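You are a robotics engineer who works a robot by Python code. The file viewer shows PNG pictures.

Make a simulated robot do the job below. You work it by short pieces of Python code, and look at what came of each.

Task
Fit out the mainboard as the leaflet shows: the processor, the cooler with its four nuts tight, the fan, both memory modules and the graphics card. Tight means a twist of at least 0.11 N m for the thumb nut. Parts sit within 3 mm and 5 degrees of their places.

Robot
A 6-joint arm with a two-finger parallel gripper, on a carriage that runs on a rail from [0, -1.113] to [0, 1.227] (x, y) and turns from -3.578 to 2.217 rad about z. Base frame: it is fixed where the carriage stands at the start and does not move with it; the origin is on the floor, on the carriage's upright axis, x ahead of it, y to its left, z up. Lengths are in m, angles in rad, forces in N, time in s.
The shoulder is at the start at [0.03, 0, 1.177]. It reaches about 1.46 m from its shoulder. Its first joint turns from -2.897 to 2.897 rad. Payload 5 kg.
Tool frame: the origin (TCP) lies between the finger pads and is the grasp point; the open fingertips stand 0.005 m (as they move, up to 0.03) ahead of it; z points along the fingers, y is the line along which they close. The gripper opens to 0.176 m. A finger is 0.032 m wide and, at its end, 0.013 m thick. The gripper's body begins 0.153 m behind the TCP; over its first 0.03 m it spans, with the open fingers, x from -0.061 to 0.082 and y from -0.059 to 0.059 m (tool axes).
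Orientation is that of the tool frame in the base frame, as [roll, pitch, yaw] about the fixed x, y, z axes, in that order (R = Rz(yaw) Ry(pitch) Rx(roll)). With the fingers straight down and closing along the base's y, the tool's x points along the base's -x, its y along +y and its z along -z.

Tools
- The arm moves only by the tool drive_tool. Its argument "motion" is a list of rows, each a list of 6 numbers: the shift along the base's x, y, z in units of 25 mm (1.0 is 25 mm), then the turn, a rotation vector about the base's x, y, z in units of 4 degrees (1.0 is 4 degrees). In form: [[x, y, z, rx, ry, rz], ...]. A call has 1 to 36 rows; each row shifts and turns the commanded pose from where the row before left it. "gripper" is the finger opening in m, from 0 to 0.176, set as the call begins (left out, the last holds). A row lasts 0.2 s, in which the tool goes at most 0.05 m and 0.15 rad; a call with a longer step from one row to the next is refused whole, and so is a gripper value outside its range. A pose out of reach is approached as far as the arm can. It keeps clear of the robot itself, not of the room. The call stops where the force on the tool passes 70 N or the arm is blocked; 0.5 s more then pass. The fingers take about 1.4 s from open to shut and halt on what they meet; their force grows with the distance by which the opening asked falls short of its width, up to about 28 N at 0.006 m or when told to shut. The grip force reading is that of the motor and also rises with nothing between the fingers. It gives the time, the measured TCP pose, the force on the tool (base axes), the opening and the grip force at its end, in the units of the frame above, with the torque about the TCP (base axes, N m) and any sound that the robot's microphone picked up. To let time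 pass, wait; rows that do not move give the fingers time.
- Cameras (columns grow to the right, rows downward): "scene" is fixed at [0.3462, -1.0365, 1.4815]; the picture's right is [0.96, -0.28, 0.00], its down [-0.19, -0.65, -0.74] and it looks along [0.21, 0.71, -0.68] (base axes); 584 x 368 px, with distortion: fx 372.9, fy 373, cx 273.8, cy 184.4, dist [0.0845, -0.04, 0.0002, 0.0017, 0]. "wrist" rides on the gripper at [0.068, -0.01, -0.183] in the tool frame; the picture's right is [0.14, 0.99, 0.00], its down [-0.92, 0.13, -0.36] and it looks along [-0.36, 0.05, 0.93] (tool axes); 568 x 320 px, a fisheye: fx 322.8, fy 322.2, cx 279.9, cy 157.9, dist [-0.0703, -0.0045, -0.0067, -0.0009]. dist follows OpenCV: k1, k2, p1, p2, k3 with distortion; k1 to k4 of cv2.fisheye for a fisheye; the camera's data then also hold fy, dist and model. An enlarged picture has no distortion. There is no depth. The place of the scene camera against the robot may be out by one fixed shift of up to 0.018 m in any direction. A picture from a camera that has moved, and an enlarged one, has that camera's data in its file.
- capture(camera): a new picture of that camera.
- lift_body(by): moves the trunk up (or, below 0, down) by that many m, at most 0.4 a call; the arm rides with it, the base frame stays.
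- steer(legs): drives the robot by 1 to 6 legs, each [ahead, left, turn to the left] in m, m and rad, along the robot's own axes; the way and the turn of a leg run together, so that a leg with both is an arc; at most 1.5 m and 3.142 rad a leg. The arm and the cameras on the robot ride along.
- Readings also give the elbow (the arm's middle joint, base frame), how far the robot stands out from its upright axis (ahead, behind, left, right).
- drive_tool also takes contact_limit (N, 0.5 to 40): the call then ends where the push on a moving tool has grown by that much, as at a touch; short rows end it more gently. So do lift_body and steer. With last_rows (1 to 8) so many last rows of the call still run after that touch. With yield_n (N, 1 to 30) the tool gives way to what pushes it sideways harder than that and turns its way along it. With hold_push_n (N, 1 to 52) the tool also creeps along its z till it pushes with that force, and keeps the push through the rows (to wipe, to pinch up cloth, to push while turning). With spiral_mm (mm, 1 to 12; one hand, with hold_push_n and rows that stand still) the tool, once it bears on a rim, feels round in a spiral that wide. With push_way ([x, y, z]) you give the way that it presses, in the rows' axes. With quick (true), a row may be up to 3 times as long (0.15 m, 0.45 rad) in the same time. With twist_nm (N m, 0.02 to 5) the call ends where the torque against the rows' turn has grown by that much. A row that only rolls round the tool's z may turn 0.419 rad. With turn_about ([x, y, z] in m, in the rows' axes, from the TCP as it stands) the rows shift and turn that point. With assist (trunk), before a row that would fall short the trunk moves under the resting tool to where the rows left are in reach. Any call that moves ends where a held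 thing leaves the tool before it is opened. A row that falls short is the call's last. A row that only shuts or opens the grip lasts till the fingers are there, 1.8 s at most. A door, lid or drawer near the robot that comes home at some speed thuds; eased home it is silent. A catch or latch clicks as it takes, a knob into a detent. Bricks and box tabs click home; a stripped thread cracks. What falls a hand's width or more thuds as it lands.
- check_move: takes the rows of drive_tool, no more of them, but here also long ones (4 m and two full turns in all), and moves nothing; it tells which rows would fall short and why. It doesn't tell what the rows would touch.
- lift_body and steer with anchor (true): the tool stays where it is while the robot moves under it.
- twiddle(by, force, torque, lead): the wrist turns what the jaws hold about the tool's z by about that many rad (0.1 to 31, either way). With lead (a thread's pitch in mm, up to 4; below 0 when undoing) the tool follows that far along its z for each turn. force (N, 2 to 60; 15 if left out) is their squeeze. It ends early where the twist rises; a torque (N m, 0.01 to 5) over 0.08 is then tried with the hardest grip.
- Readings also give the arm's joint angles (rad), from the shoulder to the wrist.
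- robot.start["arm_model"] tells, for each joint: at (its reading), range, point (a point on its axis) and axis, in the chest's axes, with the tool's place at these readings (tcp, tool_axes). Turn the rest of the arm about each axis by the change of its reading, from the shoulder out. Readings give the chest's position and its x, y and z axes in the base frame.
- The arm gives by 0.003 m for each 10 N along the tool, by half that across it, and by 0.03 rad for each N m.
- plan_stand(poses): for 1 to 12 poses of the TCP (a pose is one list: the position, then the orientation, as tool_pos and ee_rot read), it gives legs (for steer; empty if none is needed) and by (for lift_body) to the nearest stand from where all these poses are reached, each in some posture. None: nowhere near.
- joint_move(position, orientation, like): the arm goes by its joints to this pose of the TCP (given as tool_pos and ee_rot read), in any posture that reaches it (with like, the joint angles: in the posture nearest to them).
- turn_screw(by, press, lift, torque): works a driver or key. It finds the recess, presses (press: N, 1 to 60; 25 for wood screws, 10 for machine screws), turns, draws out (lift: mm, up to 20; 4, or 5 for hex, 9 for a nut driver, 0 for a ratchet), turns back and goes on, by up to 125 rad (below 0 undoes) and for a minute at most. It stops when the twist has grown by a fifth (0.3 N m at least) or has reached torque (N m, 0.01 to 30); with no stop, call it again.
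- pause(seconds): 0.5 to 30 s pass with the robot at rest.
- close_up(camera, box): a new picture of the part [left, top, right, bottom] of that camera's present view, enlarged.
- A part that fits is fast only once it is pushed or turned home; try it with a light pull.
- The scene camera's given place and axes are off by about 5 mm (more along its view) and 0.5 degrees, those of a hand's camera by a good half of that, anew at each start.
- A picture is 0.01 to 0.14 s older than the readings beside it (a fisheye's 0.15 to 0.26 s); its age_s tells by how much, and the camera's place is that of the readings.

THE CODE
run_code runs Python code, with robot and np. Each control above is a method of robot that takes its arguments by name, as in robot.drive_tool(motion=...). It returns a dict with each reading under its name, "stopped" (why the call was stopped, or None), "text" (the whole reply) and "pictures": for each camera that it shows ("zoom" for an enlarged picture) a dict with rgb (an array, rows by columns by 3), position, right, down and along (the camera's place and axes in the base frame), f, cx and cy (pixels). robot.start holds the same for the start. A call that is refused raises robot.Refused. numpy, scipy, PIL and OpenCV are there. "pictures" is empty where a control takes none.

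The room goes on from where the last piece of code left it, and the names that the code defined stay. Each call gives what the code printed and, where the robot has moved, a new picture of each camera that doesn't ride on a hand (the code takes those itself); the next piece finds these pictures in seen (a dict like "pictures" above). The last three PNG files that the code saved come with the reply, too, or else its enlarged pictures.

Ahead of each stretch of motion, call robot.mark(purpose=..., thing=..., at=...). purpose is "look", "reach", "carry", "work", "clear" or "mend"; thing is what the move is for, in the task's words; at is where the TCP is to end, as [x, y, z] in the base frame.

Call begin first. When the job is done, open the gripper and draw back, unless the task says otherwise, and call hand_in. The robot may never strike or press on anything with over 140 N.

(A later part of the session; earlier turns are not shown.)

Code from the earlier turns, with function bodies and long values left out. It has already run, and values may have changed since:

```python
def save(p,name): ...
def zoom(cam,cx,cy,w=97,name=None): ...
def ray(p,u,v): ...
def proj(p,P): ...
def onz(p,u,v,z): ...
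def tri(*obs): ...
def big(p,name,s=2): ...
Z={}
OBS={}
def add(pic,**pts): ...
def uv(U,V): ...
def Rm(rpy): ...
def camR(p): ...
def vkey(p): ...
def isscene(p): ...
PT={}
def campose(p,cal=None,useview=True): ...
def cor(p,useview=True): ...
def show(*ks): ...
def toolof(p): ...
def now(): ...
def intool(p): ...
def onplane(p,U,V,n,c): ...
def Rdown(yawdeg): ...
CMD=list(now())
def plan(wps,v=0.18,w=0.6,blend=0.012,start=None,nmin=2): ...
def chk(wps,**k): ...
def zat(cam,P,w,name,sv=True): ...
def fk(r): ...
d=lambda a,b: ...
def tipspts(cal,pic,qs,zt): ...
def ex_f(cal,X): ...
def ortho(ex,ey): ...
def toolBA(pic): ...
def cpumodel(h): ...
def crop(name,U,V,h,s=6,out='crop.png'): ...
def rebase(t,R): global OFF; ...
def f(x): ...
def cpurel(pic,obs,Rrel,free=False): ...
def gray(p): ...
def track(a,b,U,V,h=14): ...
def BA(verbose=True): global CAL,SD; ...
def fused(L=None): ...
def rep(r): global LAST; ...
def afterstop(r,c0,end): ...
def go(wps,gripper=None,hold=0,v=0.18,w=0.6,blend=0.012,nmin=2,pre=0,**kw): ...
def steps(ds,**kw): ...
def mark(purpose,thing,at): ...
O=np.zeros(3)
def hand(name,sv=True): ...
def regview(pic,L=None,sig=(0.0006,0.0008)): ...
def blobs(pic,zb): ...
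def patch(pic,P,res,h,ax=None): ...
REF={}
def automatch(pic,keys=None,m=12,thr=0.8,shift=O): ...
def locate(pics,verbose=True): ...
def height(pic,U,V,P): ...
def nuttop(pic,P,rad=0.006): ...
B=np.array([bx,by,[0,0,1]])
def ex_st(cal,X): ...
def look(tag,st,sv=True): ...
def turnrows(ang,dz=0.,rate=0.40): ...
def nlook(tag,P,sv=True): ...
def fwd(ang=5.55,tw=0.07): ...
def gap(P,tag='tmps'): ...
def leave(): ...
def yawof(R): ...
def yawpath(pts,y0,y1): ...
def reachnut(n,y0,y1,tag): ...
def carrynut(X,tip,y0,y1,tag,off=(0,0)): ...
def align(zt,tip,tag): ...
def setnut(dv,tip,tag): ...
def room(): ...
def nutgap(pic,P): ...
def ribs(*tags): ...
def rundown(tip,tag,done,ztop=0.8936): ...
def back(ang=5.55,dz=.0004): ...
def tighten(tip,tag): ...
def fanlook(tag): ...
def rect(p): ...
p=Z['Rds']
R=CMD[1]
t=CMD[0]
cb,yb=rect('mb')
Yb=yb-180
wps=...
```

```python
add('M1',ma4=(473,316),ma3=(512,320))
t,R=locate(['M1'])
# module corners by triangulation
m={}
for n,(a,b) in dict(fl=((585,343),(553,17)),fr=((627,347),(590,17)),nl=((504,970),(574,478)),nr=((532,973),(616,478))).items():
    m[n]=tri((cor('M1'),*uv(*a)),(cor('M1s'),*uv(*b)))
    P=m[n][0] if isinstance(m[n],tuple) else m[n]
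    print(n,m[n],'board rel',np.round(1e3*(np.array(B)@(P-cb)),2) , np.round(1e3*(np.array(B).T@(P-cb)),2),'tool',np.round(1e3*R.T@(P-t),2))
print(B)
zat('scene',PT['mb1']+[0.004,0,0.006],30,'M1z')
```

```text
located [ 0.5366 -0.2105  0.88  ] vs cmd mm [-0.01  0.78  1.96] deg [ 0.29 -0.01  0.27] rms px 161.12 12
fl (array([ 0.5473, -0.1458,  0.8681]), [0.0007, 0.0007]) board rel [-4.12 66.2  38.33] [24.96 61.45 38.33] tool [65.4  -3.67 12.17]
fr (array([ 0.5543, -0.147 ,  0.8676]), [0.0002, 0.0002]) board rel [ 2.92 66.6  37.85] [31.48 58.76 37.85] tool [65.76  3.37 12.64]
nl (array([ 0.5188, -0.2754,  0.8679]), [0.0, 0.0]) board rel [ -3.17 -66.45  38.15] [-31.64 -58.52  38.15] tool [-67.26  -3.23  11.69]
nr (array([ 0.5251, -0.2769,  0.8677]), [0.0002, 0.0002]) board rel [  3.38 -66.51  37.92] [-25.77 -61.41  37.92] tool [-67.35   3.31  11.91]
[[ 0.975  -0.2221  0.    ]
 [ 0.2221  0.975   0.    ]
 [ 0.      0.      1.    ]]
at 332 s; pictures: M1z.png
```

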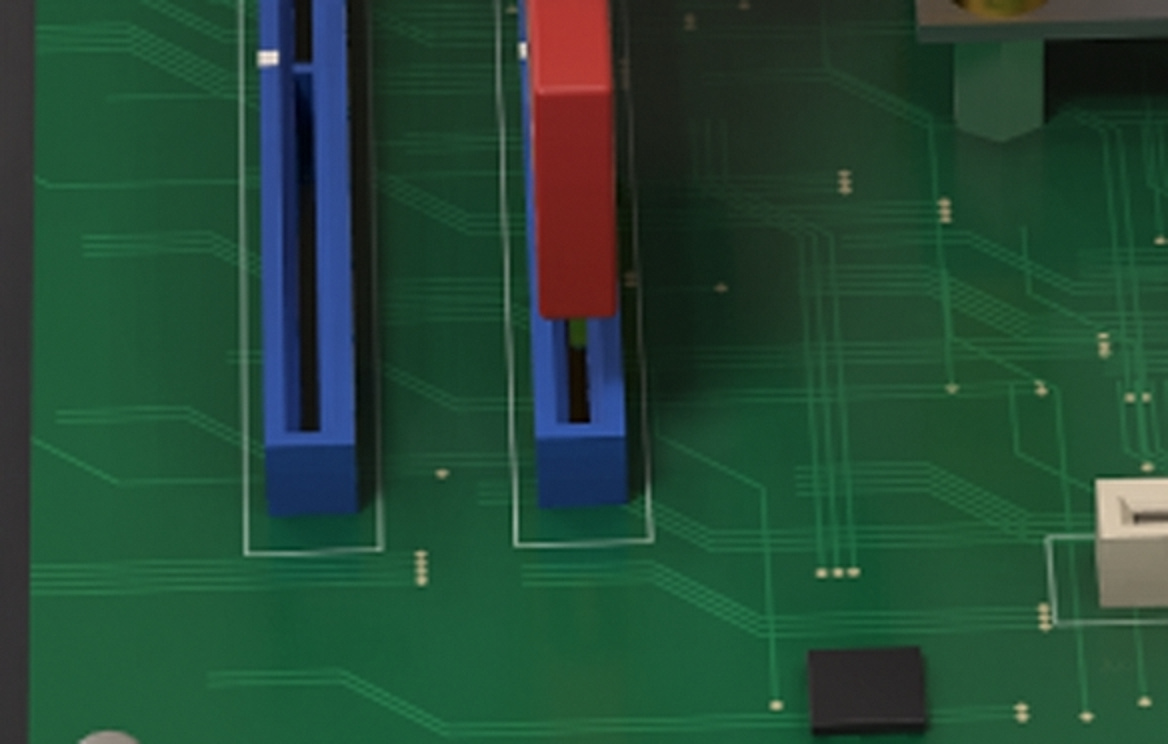

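```python
for nm in ['M1','S0','M1s','M1b','M1z']:
    print(nm,[(n,np.round(np.linalg.norm(2*proj(cor(nm),PT[n])[0]+.5-OBS[n][nm]),1)) for n in OBS if nm in OBS[n] and n in PT], [k for k in REF if REF[k]==nm])
print(sorted(Z.keys()))
```

```text
M1 [('st1', np.float64(388.8)), ('st2', np.float64(1025.0)), ('ma3', np.float64(0.5)), ('ma4', np.float64(1.6)), ('via3', np.float64(1.8)), ('via4', np.float64(2.0)), ('via5', np.float64(1.8)), ('via7', np.float64(2.0)), ('via13', np.float64(1.9)), ('via22', np.float64(1.2)), ('tip1', np.float64(397.1)), ('tip2', np.float64(1064.2))] []
S0 [] []
M1s [] []
M1b [] []
M1z [] []
['A', 'A1', 'A2', 'A3', 'A4', 'A5', 'A6', 'As', 'B1', 'C1', 'D1', 'E1', 'F1', 'Fa', 'Fas', 'Fb', 'Fc', 'Fc2', 'Fc3', 'Fcs', 'Fd', 'Fds', 'Fe', 'Fes', 'Ffs', 'Fr', 'Fw', 'G1', 'H', 'H1', 'H2', 'Hs', 'Hs2', 'I1', 'Is', 'J1', 'Js', 'K1', 'Ks', 'L1', 'Ls', 'M', 'M1', 'M1b', 'M1s', 'M1z', 'M2', 'M3', 'M4', 'M5', 'M6', 'M7', 'Ms', 'N1', 'N2', 'Na1', 'Nb1', 'Nb2', 'Nbs', 'Nc1', 'Ncs', 'Nd1', 'Nds', 'Ne1', 'Nes', 'Nf1', 'Nfs', 'Ng1', 'Nh1', 'Nh2', 'Nhs', 'Ni1', 'Nis', 'Nj1', 'Njs', 'Nk1', 'Nks', 'Nl1', 'Nls', 'Nm1', 'Nms', 'Nn1', 'No1', 'No2', 'Nos', 'Np1', 'Nps', 'Nq1', 'Nqs', 'Nr1', 'Nrs', 'Ns', 'Nt1', 'Nts', 'O1', 'Os', 'P1', 'Ps', 'Q', 'Q1', 'Qs', 'R1', 'Ra', 'Rb', 'Rc', 'Rcs', 'Rds', 'Rg', 'S0', 'S1', 'S2', 'S3', 'Ss', 'T2', 'Ts', 'Us', 'Us2', 'V1', 'Vs', 'W0', 'W1', 'W2', 'Ws', 'X1', 'X2', 'Xs', 'Y1', 'Y2', 'Ys', 'Za1', 'Za2', 'Zas', 'Zb1', 'Zbs', 'Zc1', 'Zcs', 'Zd1', 'Zds', 'Ze1', 'Zes', 'Zf1', 'Zfs', 'Zg1', 'Zgs', 'b1', 'b2', 'b3', 'fs', 'l1', 'l2', 'l3', 'l4', 'l5', 'l6', 'p1', 'p2', 'p3', 'p4', 'p5', 'r1', 'r2', 'tmps', 'w1', 'w2', 'w3', 'w4', 'w5']
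at 332 s; pictures: none, as the robot has not moved
```

```python
for n in ['st1','st2','tip1','tip2']: OBS[n].pop('M1')
t,R=locate(['M1'])
Bm=np.array(B)
for n,(a,b) in dict(fl=((585,343),(553,17)),fr=((627,347),(590,17)),nl=((504,970),(574,478)),nr=((532,973),(616,478))).items():
    P=tri((cor('M1'),*uv(*a)),(cor('M1s'),*uv(*b)))[0]
    print(n,'board rel',np.round(1e3*(Bm@(P-cb)),2),'tool',np.round(1e3*R.T@(P-t),2))
for x in (-0.0665-0.0007,0.0665-0.0007):
    print('tab end',np.round(1e3*Bm@(t+R@[x,0,0.043]-cb),2))
# slot's inner end and tab's end from the scene zoom
print('slot inner end',np.round(1e3*Bm@(onz(cor('M1z'),*uv(579,423),cb[2])-cb),2),'outer',np.round(1e3*Bm@(onz(cor('M1z'),*uv(581,436),cb[2])-cb),2))
for nm,(U,V) in dict(top=(574,90),bot=(578,318),tab=(578,348)).items():
    for yy in (-0.0665,-0.065):
        print(nm,yy,np.round(1e3*Bm@(onplane(cor('M1z'),U,V,Bm[1],cb+yy*Bm[1])-cb),2))
```

```text
located [ 0.5368 -0.2104  0.8791] vs cmd mm [0.18 0.85 1.1 ] deg [0.24 0.02 0.3 ] rms px 0.19 8
fl board rel [-4.06 66.31 38.26] tool [65.41 -3.75 11.31]
fr board rel [ 2.96 66.7  37.78] tool [65.78  3.28 11.78]
nl board rel [ -3.08 -66.03  37.83] tool [-66.93  -3.34  11.22]
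nr board rel [  3.47 -66.09  37.59] tool [-67.02   3.2   11.44]
tab end [  0.22 -66.16   6.04]
tab end [-0.35 66.84  6.57]
slot inner end [ -0.06 -65.92   0.  ] outer [  0.06 -67.73   0.  ]
top -0.0665 [ 181.28 -147.71 -728.01]
top -0.065 [ 181.04 -146.3  -728.01]
bot -0.0665 [ 181.   -147.74 -784.42]
bot -0.065 [ 180.76 -146.34 -784.42]
tab -0.0665 [ 180.88 -147.75 -791.98]
tab -0.065 [ 180.64 -146.35 -791.98]
at 332 s; pictures: none, as the robot has not moved
```

```python
d=-0.00015*Bm[1]
r=steps([np.r_[d+[0,0,-0.003],np.radians([-0.22,0,-0.28])],[0,0,-0.002]]+[[0,0,-0.0008]]*12,contact_limit=6)
Z['ram1']=zoom('wrist',280,120,300); regview('ram1'); big(Z['ram1'],'ram1.png')
zat('scene',PT['mb1']+[0.004,0,0.006],30,'ram1z')
print(CMD[0])
```

```text
t 335.6 | pos [ 0.5374 -0.2102  0.8667] err mm [0.8 1.2 3.3] deg [-0.07  0.15  0.13] spread [1.6 1.1 1. ] | F [-0.1, -2.1, 0.9] T [0.13, -0.02, -0.03] w 0.0067 27.5 q6 1.447
    {'stopped': "stopped in row 13: the force on the tool changed by as much as was asked; the commanded pose now lies on the row's line, as far along as the tool got", 'heard': 'snap'}
[ 0.5366 -0.2114  0.8667]
at 336 s; pictures: scene, ram1.png, ram1z.png
```

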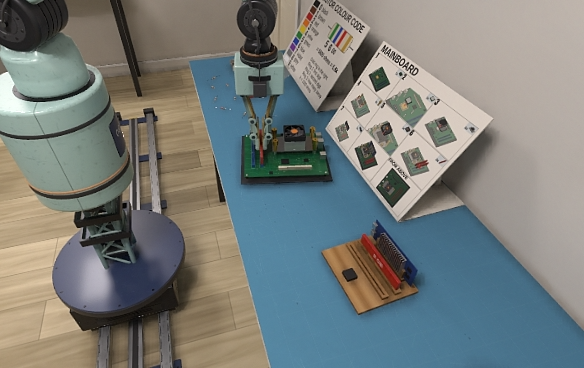

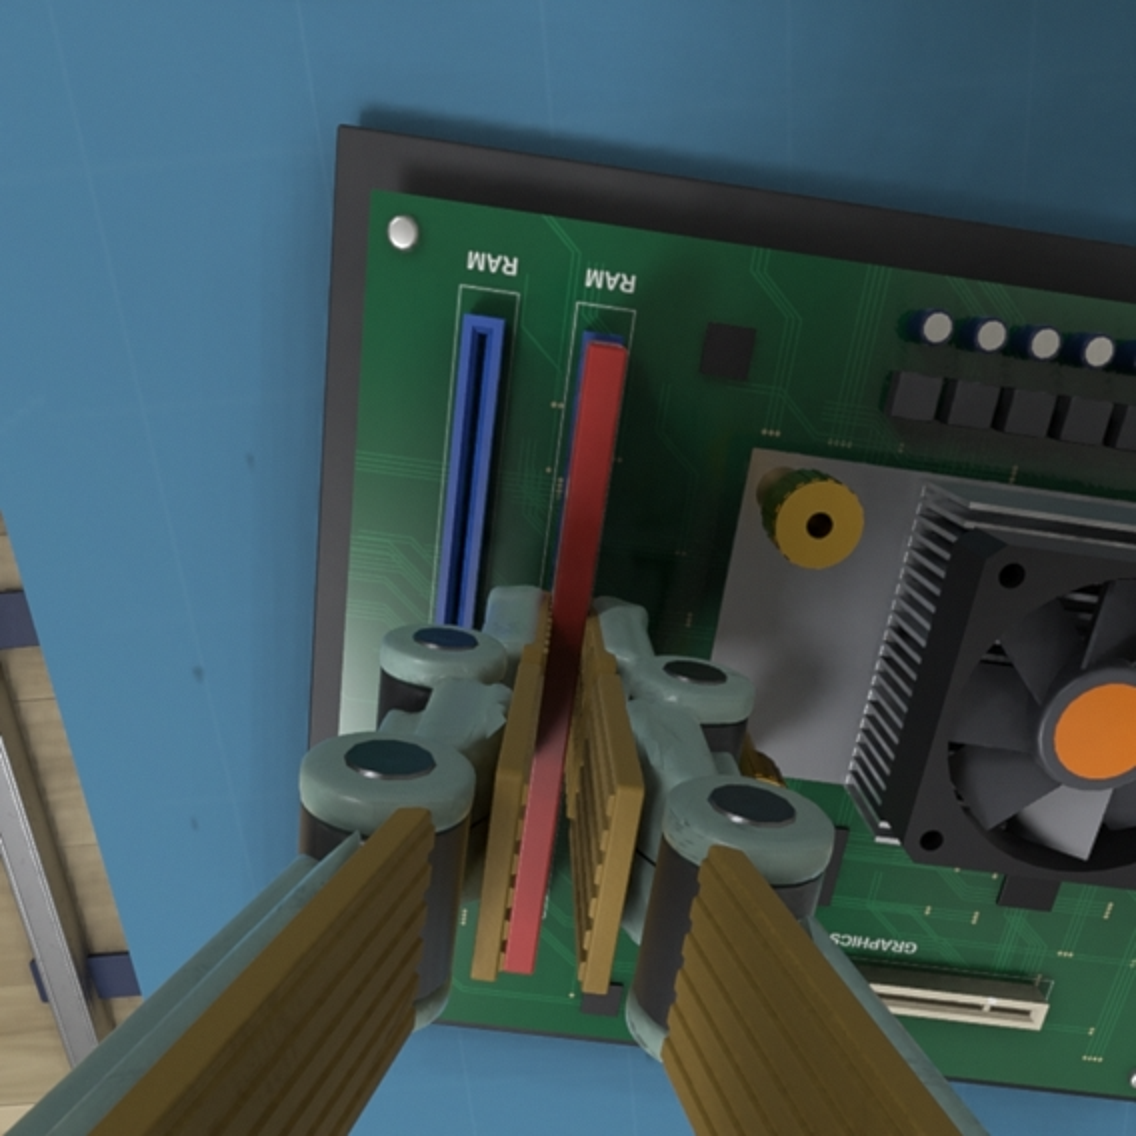

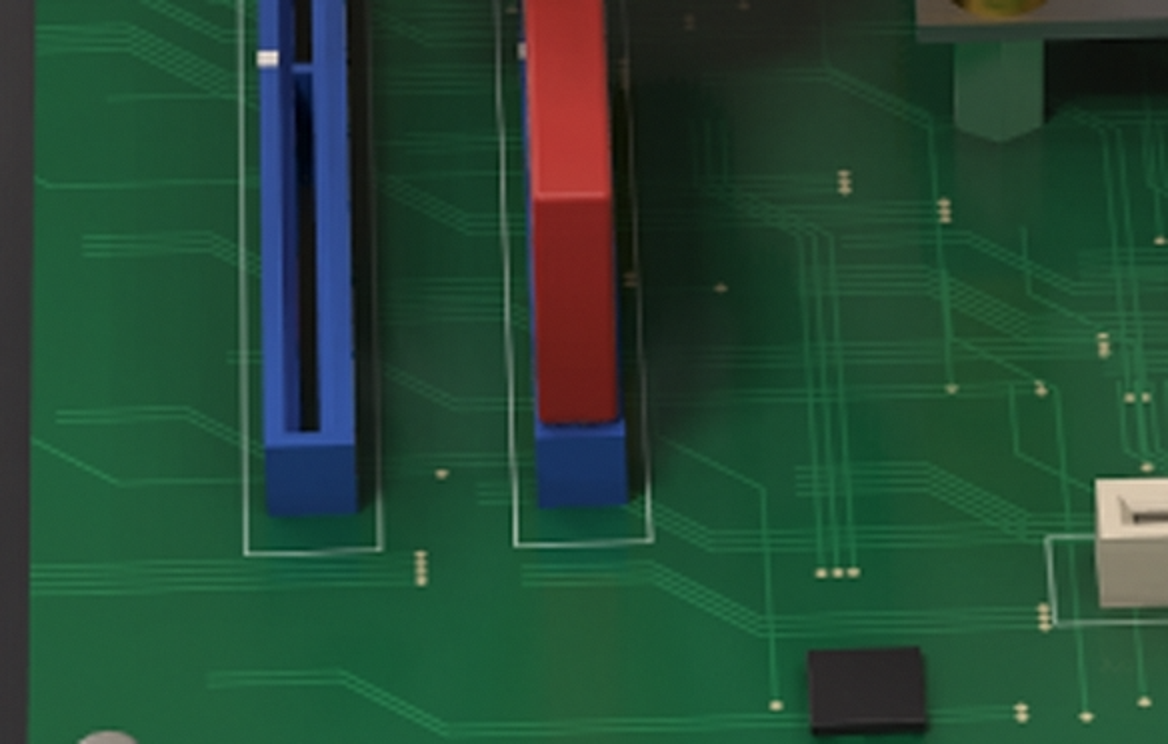

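```python
mark('work','memory module',CMD[0])
r=steps([[0,0,-0.0015]]*2+[O]*3)
r=steps([[0,0,0.002],[0,0,0.002]]+[O]*3)
zat('scene',PT['mb1']+[0.004,0,0.006],30,'ram2z')
print(CMD[0])
```

```text
t 336.6 | pos [ 0.5373 -0.2104  0.8667] err mm [0.7 1.  3. ] deg [0.02 0.12 0.15] spread [1.7 0.5 1.1] | F [1.2, 2.3, 8.9] T [0.09, -0.08, -0.05] w 0.0067 27.4 q6 1.435
    {'mean force': [-0.64, -0.43, 8.73]}
t 337.7 | pos [ 0.5374 -0.2102  0.8667] err mm [ 0.8  1.2 -1.1] deg [-0.09  0.16  0.14] spread [1.7 0.9 1.1] | F [-1.8, -5.4, -3.8] T [0.07, -0.06, -0.04] w 0.0067 27.3 q6 1.45
    {'mean force': [0.25, -0.11, -2.96]}
[ 0.5366 -0.2114  0.8677]
at 338 s; pictures: scene, ram2z.png
```

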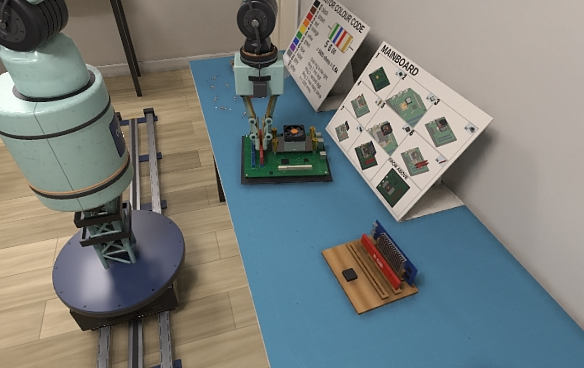

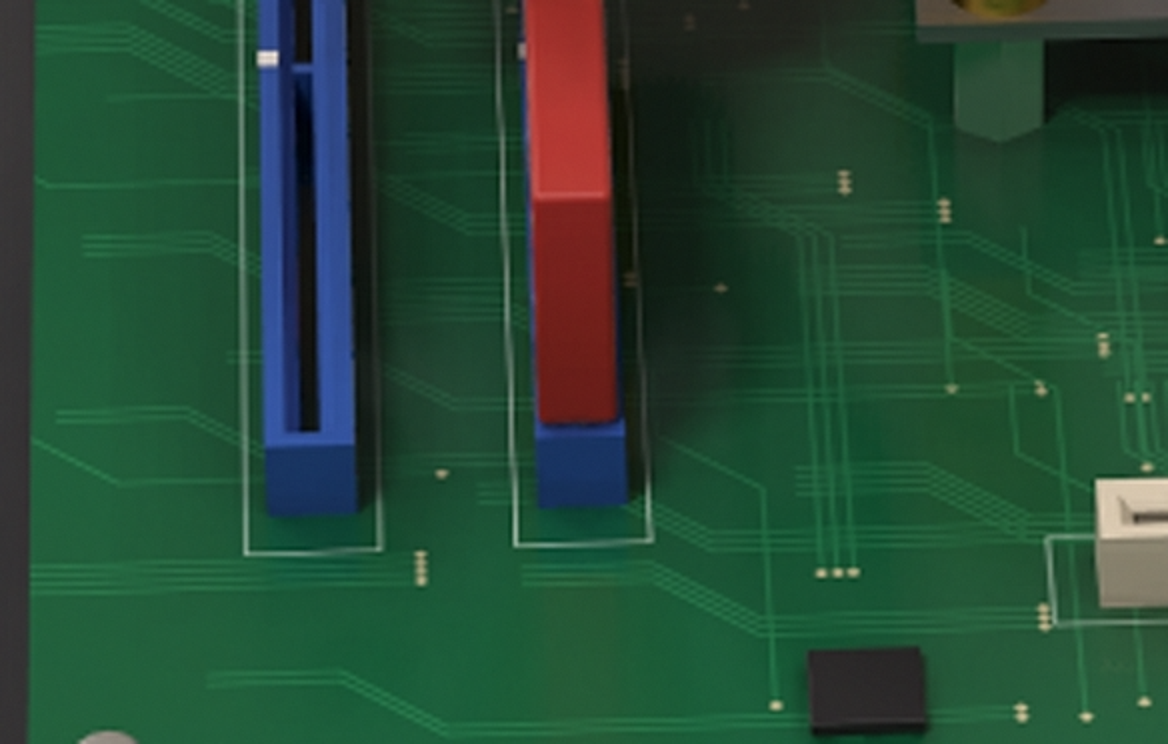

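```python
big(Z['Ra'],'Ra.png'); big(Z['Rb'],'Rb.png')
c2,y2=rect('rb')
zat('scene',c2+[0,0,0.0],100,'ram3s')
print(toolBA('Ra'),yawof(toolBA('Ra')[1]))
```

```text
(array([ 0.6529, -0.6544,  0.8746]), array([[-0.0897,  0.996 , -0.0001],
       [ 0.996 ,  0.0897, -0.002 ],
       [-0.002 , -0.0002, -1.    ]])) -84.85570868414815
at 338 s; pictures: Ra.png, Rb.png, ram3s.png
```

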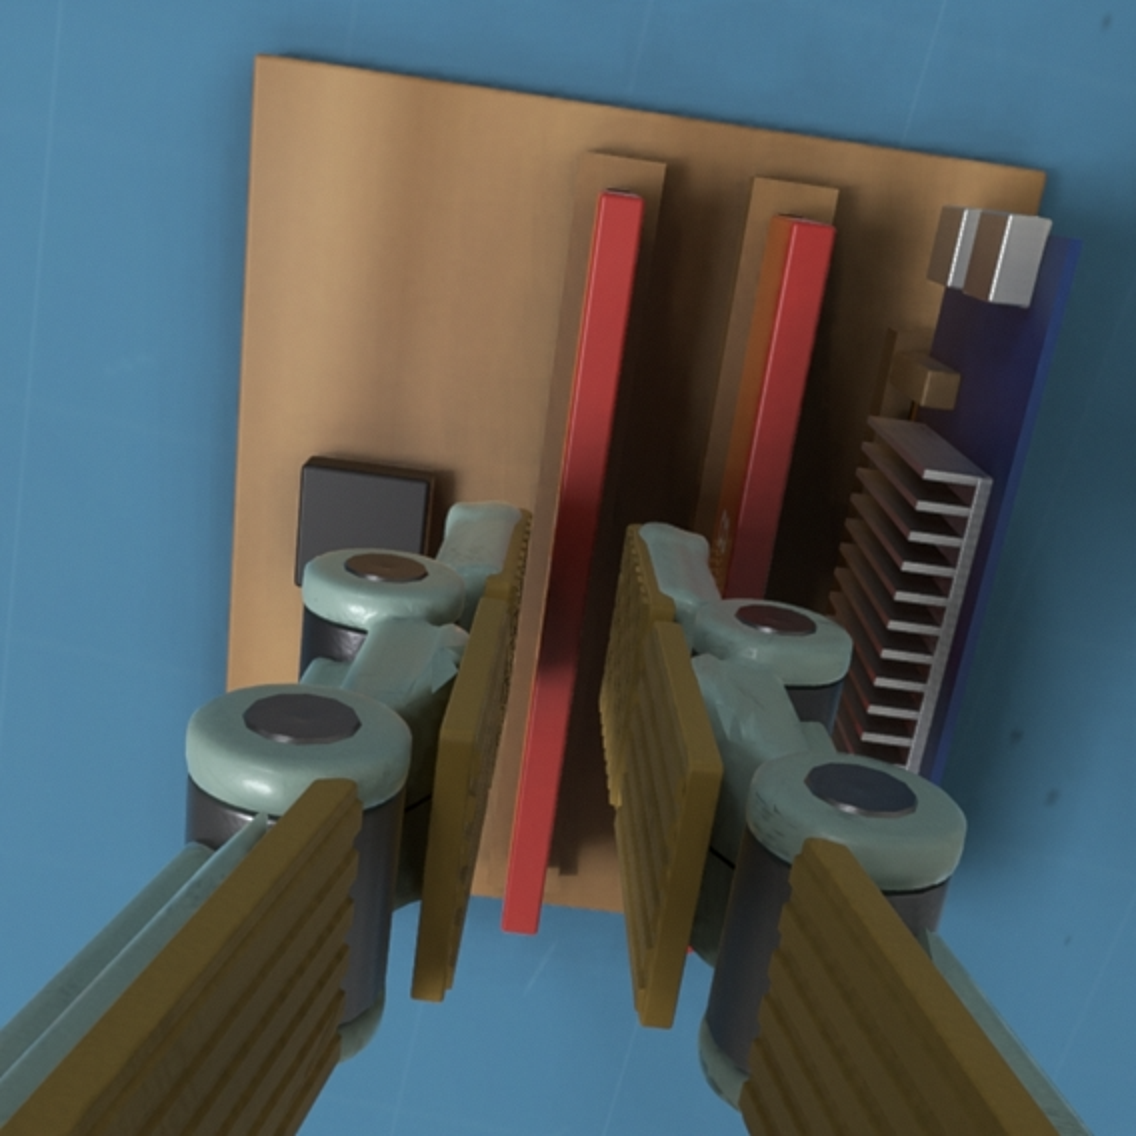

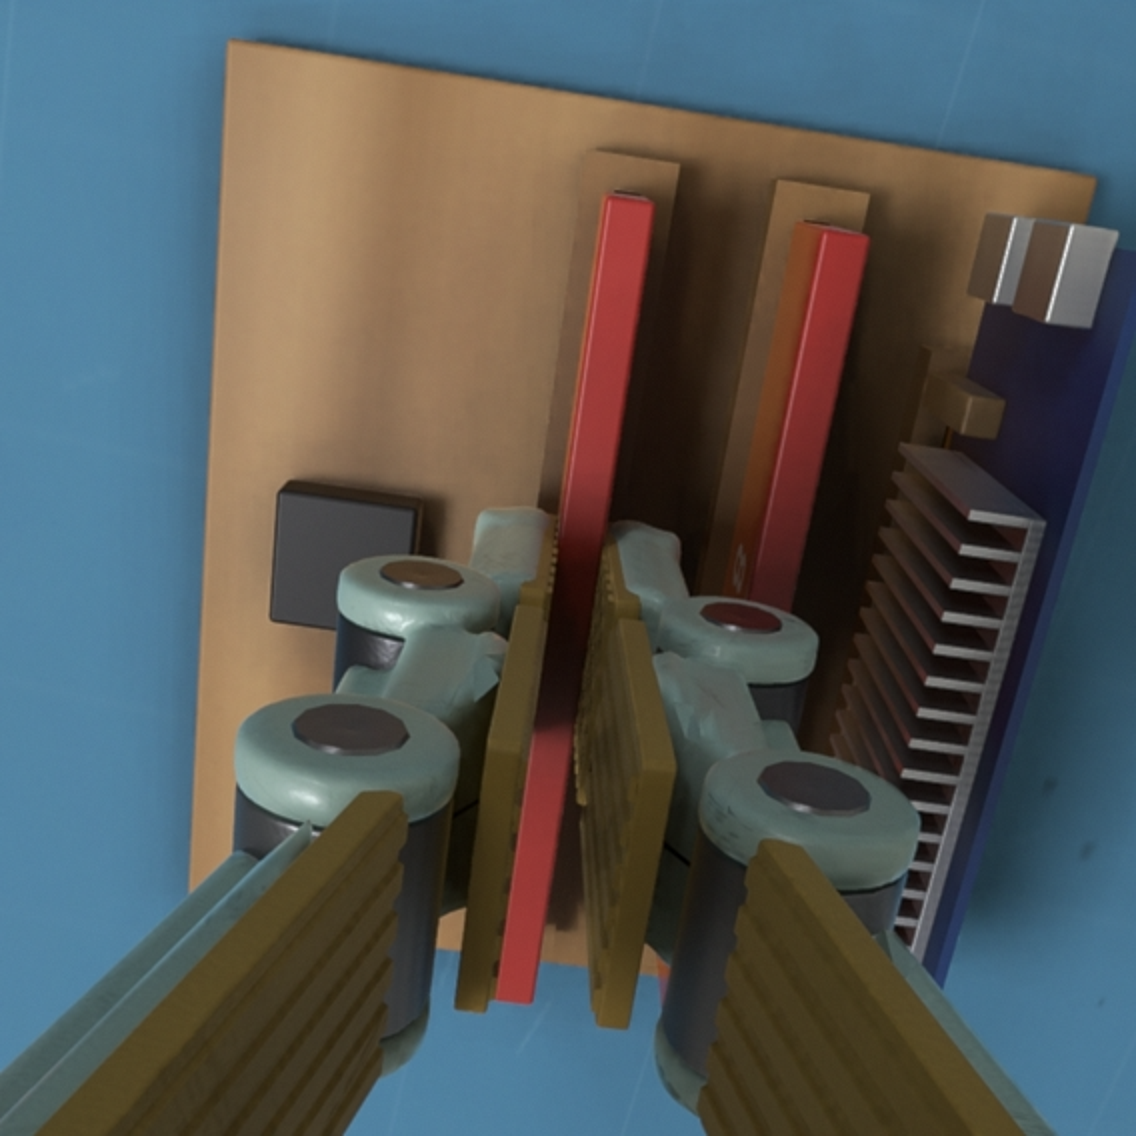

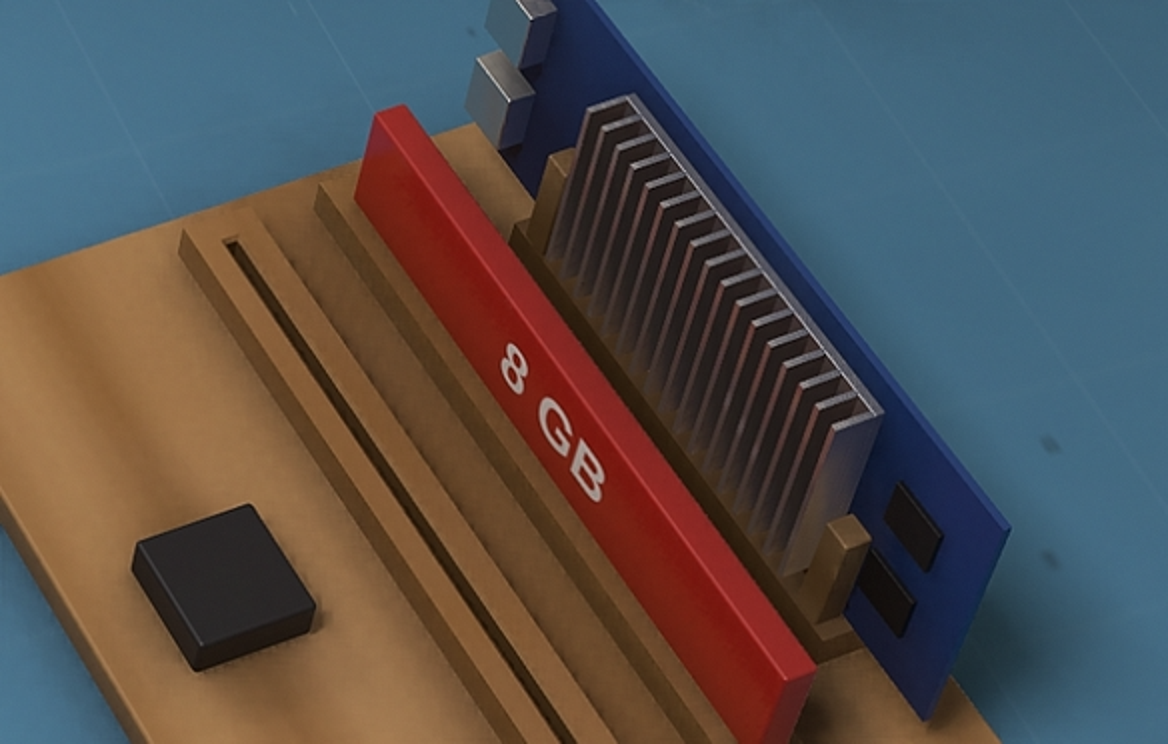

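```python
up=np.array([CMD[0][0],CMD[0][1]-0.004,0.918])
mark('clear','memory module',up)
r=go([(CMD[0]+[0,0,0.025],None),(up,None)],gripper=0.018,pre=2)
Z['ram4']=zoom('wrist',280,120,300); big(Z['ram4'],'ram4.png')
Y2=y2-90; R2=Rdown(Y2); g2=c2+R2[:,0]*0.0015
mark('reach','second memory module',[g2[0],g2[1],0.846])
wps=yawpath([[0.56,-0.29,0.945],[g2[0]-0.004,g2[1]+0.012,0.935]],Yb,Y2)+[(np.array([g2[0],g2[1],0.91]),None),(np.array([g2[0],g2[1],0.885]),None)]
r=go(wps,gripper=0.148,hold=2,v=0.2,w=0.7)
Z['ram5']=zoom('wrist',280,150,320); regview('ram5'); big(Z['ram5'],'ram5.png')
zat('scene',c2+[0,0,0.02],160,'ram5s')
```

```text
t 340.0 | pos [ 0.5374 -0.2144  0.9189] err mm [0.8 1.  0.9] deg [-0.08  0.04  0.08] spread [1.2 1.6 0.4] | F [0.3, 0.2, 1.1] T [0.0, 0.01, -0.01] w 0.018 0.0 q6 1.421
t 344.1 | pos [ 0.6807 -0.6517  0.8843] err mm [-0.3  1.  -0.7] deg [ 0.17 -0.18 -0.12] spread [0.4 1.1 0.5] | F [-0.1, 0.6, 0.4] T [-0.04, 0.0, -0.02] w 0.1481 0.1 q6 -0.883
    {'mean force': [0.2, -0.21, -0.49]}
at 344 s; pictures: scene, ram4.png, ram5.png, ram5s.png
```

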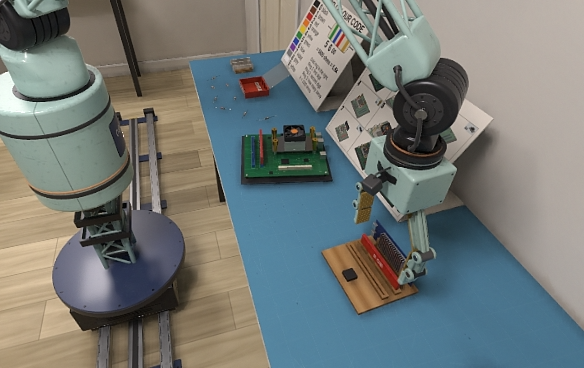

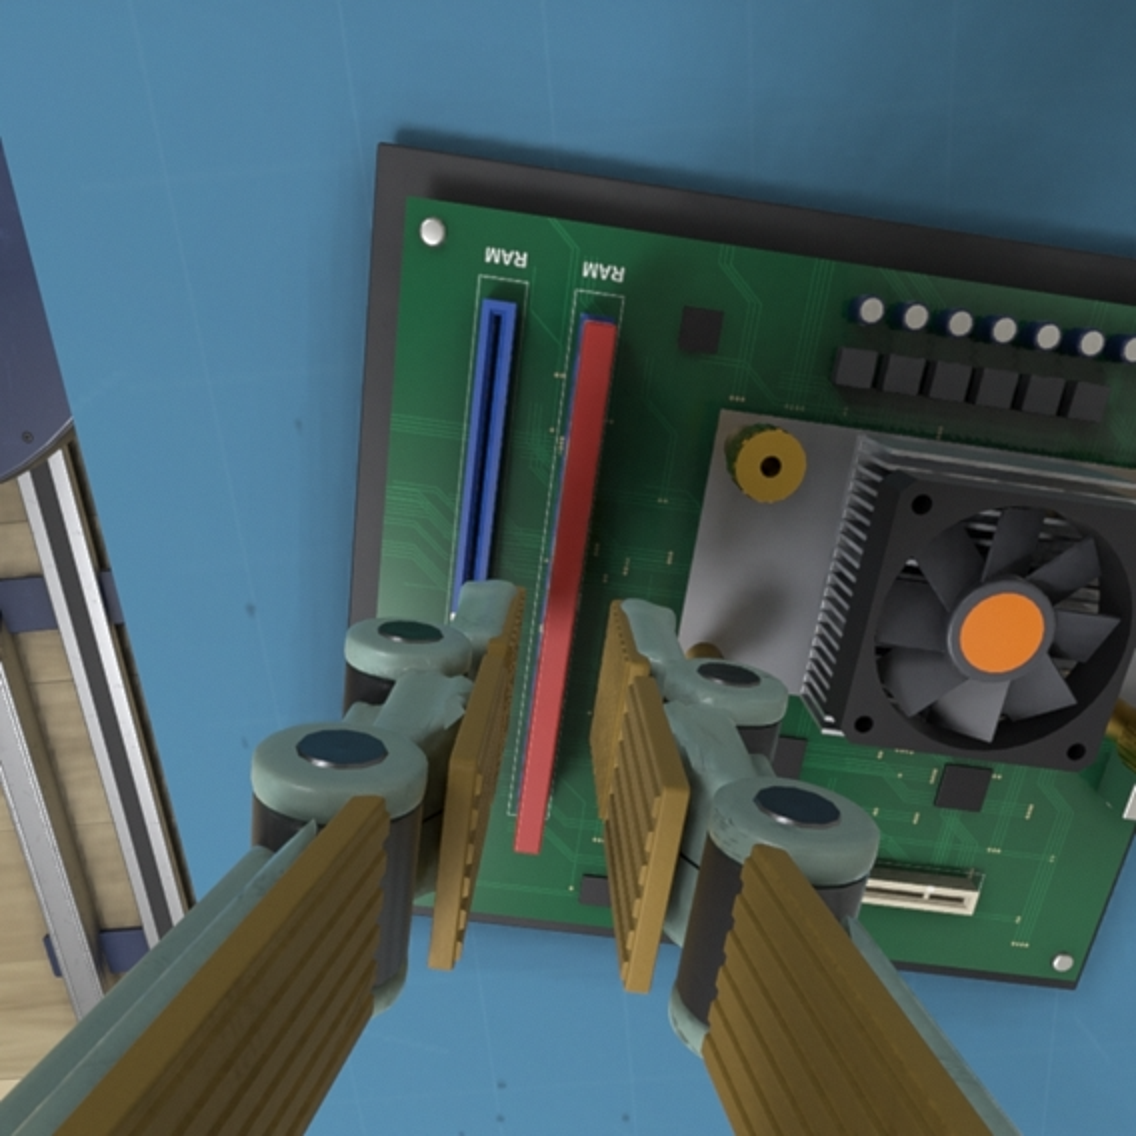

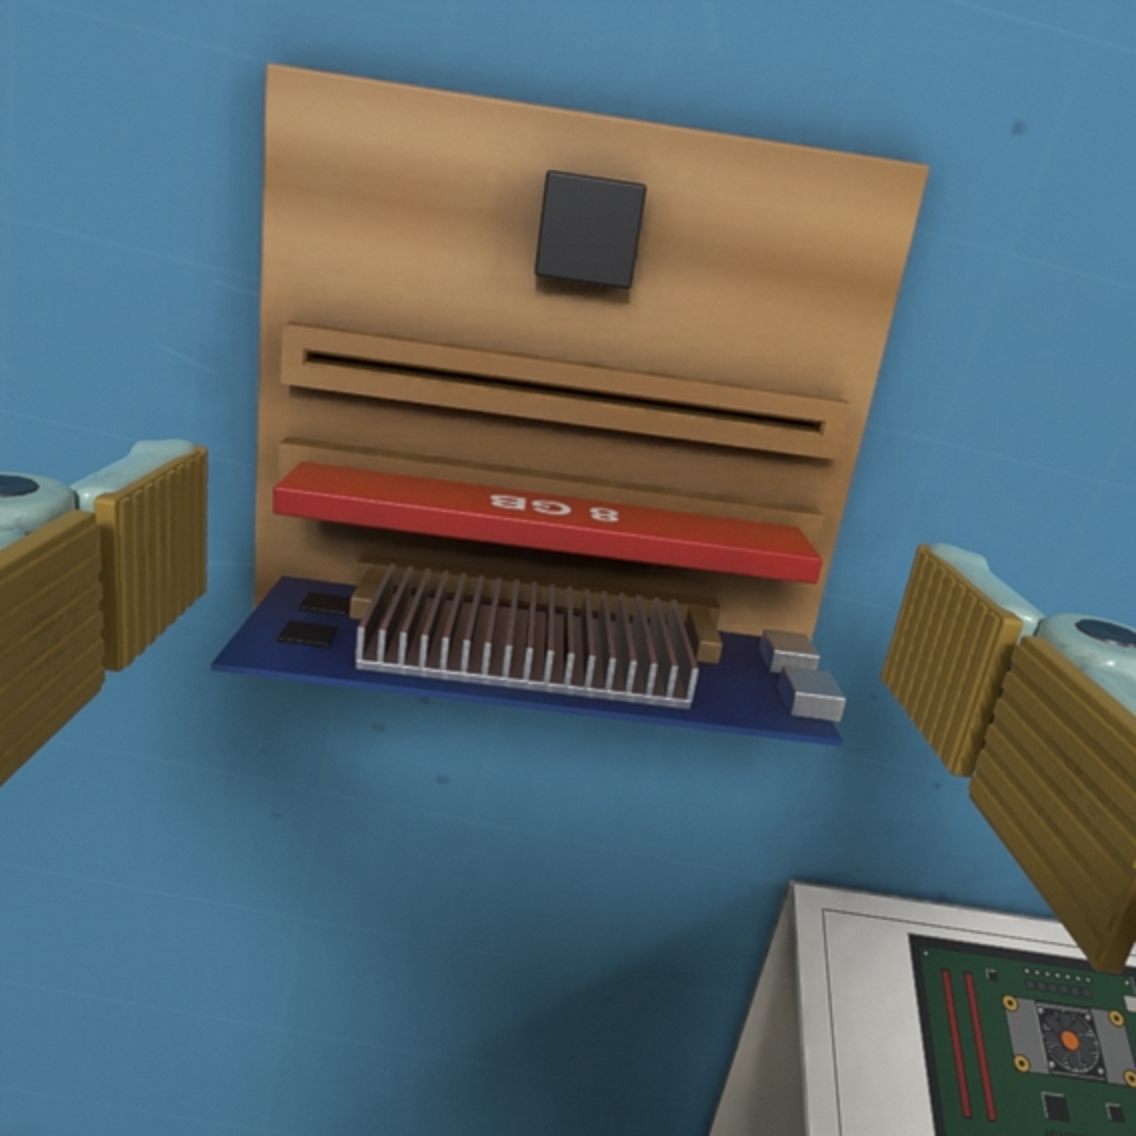

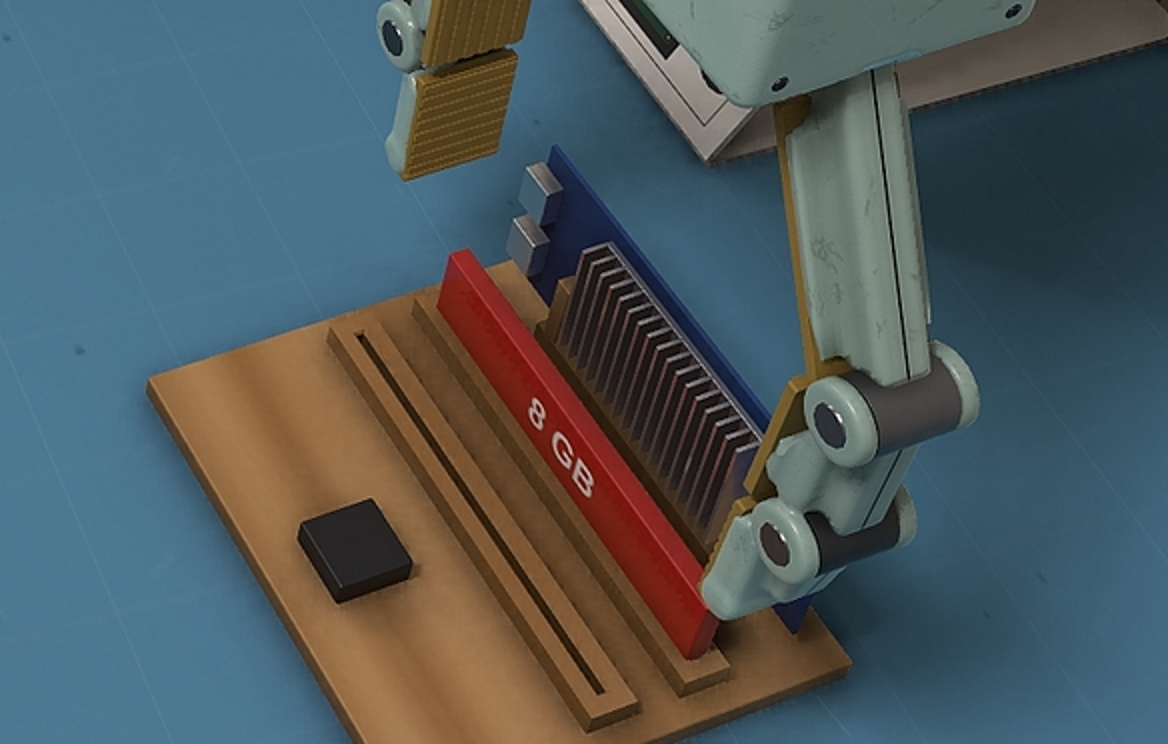

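```python
for n in ['rb1','rb2','rb3','rb4','gc1','gc2','gc3','gc4','hs1','hs2','hs3','hs4','t1']: print(n,np.round(2*proj(cor('ram5'),PT[n])[0]+.5,1))
add('ram5',rb1=(274,488),rb2=(274,512),rb3=(816,581),rb4=(821,557),gc2=(212,669),gc3=(840,746),t1=(928,166))
t,R=locate(['ram5'])
print('module centre in tool',np.round(1e3*R.T@(c2-t),2))
for n,(a,b) in dict(po1=((845,700),(1034,226)),po2=((794,693),(1048,322))).items(): pass
for n,(a,b) in dict(po1=((845,700),(1070,223)),po2=((794,693),(1048,322))).items():
    P,e=tri((cor('ram5'),*uv(*a)),(cor('Rb'),*uv(*b))); print(n,P,e,np.round(1e3*R.T@(P-t),2))
```

```text
rb1 [279.4 485.3]
rb2 [278.5 510.7]
rb3 [818.7 580.7]
rb4 [826.4 557.2]
gc1 [217.1 661.1]
gc2 [217.2 667.6]
gc3 [843.7 743. ]
gc4 [845.7 737.2]
hs1 [363.7 623.1]
hs2 [360.3 664.4]
hs3 [692.4 704.8]
hs4 [700.4 665.7]
t1 [932.2 166.4]
located [ 0.6804 -0.6507  0.8839] vs cmd mm [-0.68  2.01 -1.14] deg [ 0.18 -0.18 -0.17] rms px 0.45 7
module centre in tool [-1.85 -2.18 42.85]
po1 [ 0.6975 -0.5804  0.8679] [0.0004, 0.0004] [-23.35  68.41  16.19]
po2 [ 0.6992 -0.5918  0.8668] [0.0006, 0.0006] [-24.03  56.87  17.29]
at 344 s; pictures: none, as the robot has not moved
```

```python
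g=CMD[0]-0.0018*R[:,1]; g[2]=0.8465
r=go([(g,None)],v=0.1)
r=steps([O]*2,gripper=0.11)
Z['ram6']=zoom('wrist',280,150,320); regview('ram6'); big(Z['ram6'],'ram6.png')
zat('scene',c2+[0,0,0.02],160,'ram6s')
```

```text
t 345.3 | pos [ 0.6811 -0.6539  0.8456] err mm [-0.1  0.6 -0.9] deg [ 0.13 -0.2  -0.17] spread [0.4 0.6 0.7] | F [-0.7, 0.7, -0.1] T [-0.02, -0.02, 0.01] w 0.1481 0.0 q6 -0.883
t 346.0 | pos [ 0.6802 -0.6532  0.8456] err mm [-0.9  1.3 -0.9] deg [ 0.2  -0.17 -0.15] spread [1.2 1.3 1.2] | F [-0.2, -0.3, -0.4] T [-0.03, 0.03, -0.05] w 0.1329 28.3 q6 -0.883
    {'mean force': [-0.05, 0.01, 0.12]}
at 346 s; pictures: scene, ram6.png, ram6s.png
```

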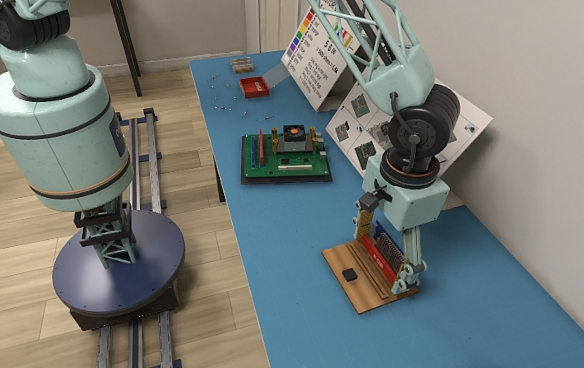

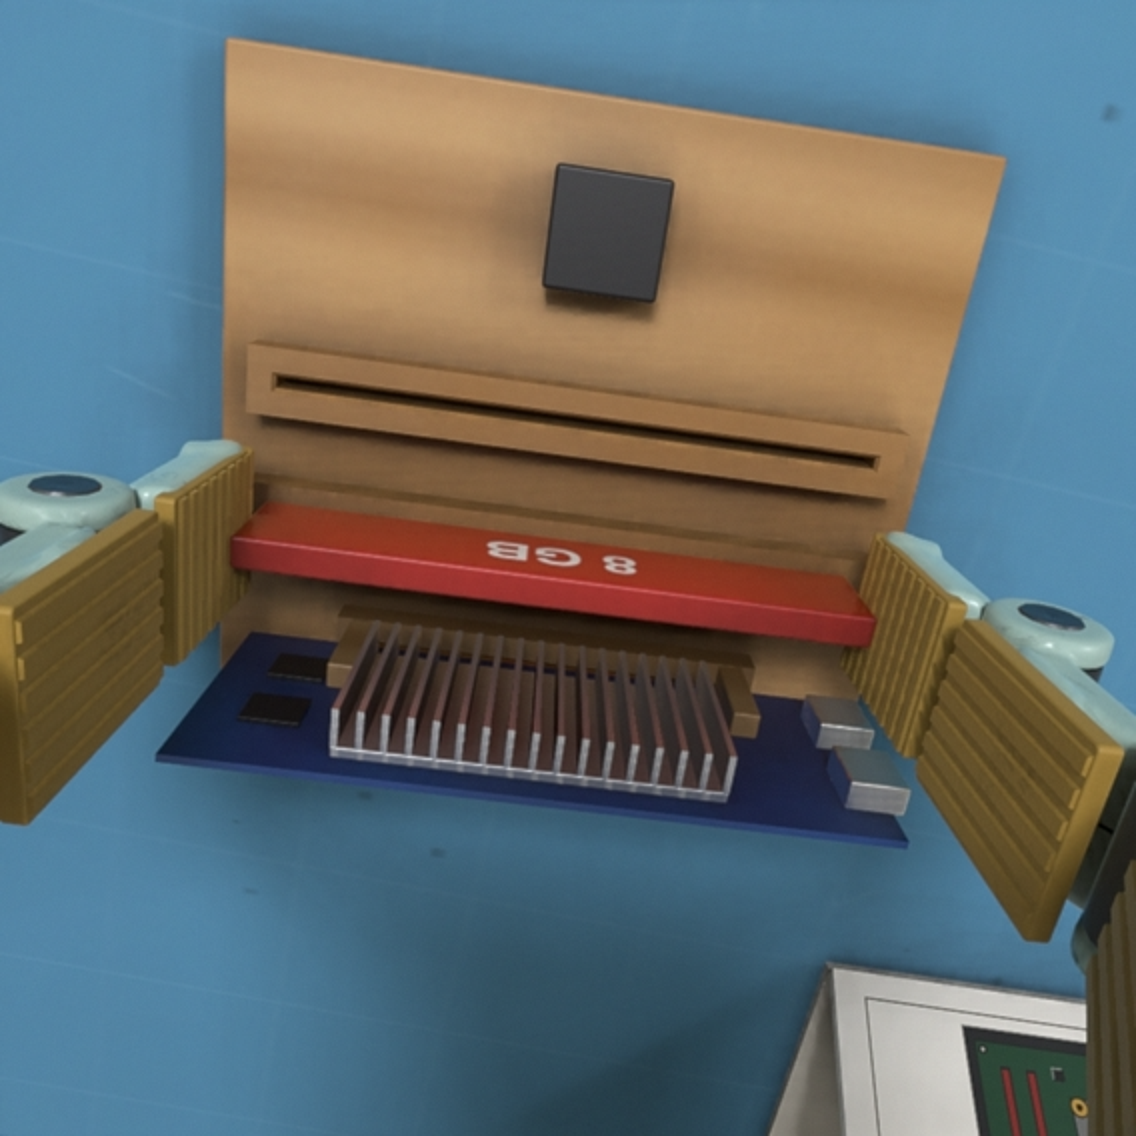

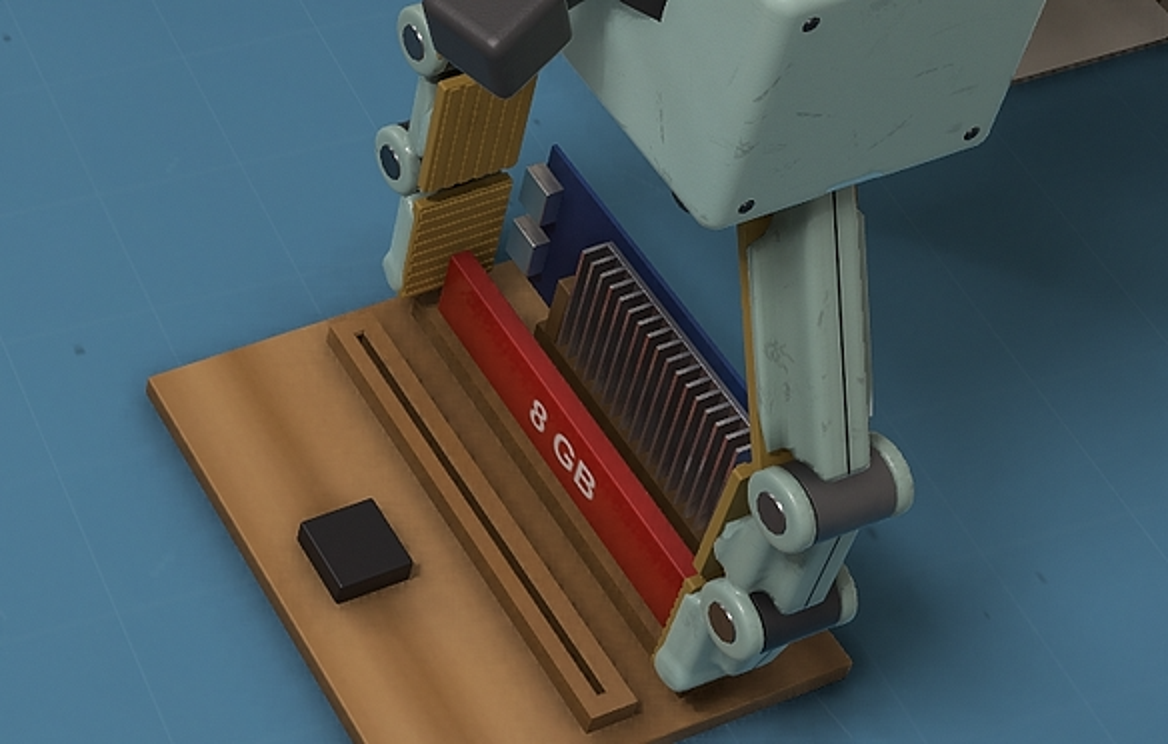

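```python
ca2,ya2=rect('ma')
mark('carry','second memory module',[ca2[0],ca2[1],0.861])
p0=CMD[0].copy()
r=go([(p0+[0,0,0.012],None)],v=0.05)
r=go([(p0+[-0.002,0,0.05],None),(np.array([0.668,-0.63,0.93]),None)],hold=1)
Z['ram7']=zoom('wrist',280,150,320); regview('ram7'); big(Z['ram7'],'ram7.png')
t,R=fused()
zat('scene',t+R@[0,0,0.03],70,'ram7s')
for y in (-0.012,0.012): print(y,2*proj(cor('ram7s'),t+R@[-0.0018,y,0.035])+.5)
```

```text
t 347.0 | pos [ 0.6804 -0.6534  0.8579] err mm [-0.7  1.1 -0.6] deg [ 0.12 -0.16 -0.13] spread [0.8 0.3 0.4] | F [0.2, -1.2, -0.3] T [0.03, 0.0, 0.01] w 0.1329 27.4 q6 -0.883
t 348.5 | pos [ 0.6681 -0.6291  0.9292] err mm [ 0.1  0.9 -0.8] deg [ 0.14  0.13 -0.1 ] spread [0.9 1.2 0.9] | F [-0.9, 0.5, -0.3] T [-0.04, -0.01, 0.01] w 0.1329 27.7 q6 -0.869
-0.012 [[645.4998 462.7556]]
0.012 [[538.5191 320.0373]]
at 349 s; pictures: scene, ram7.png, ram7s.png
```

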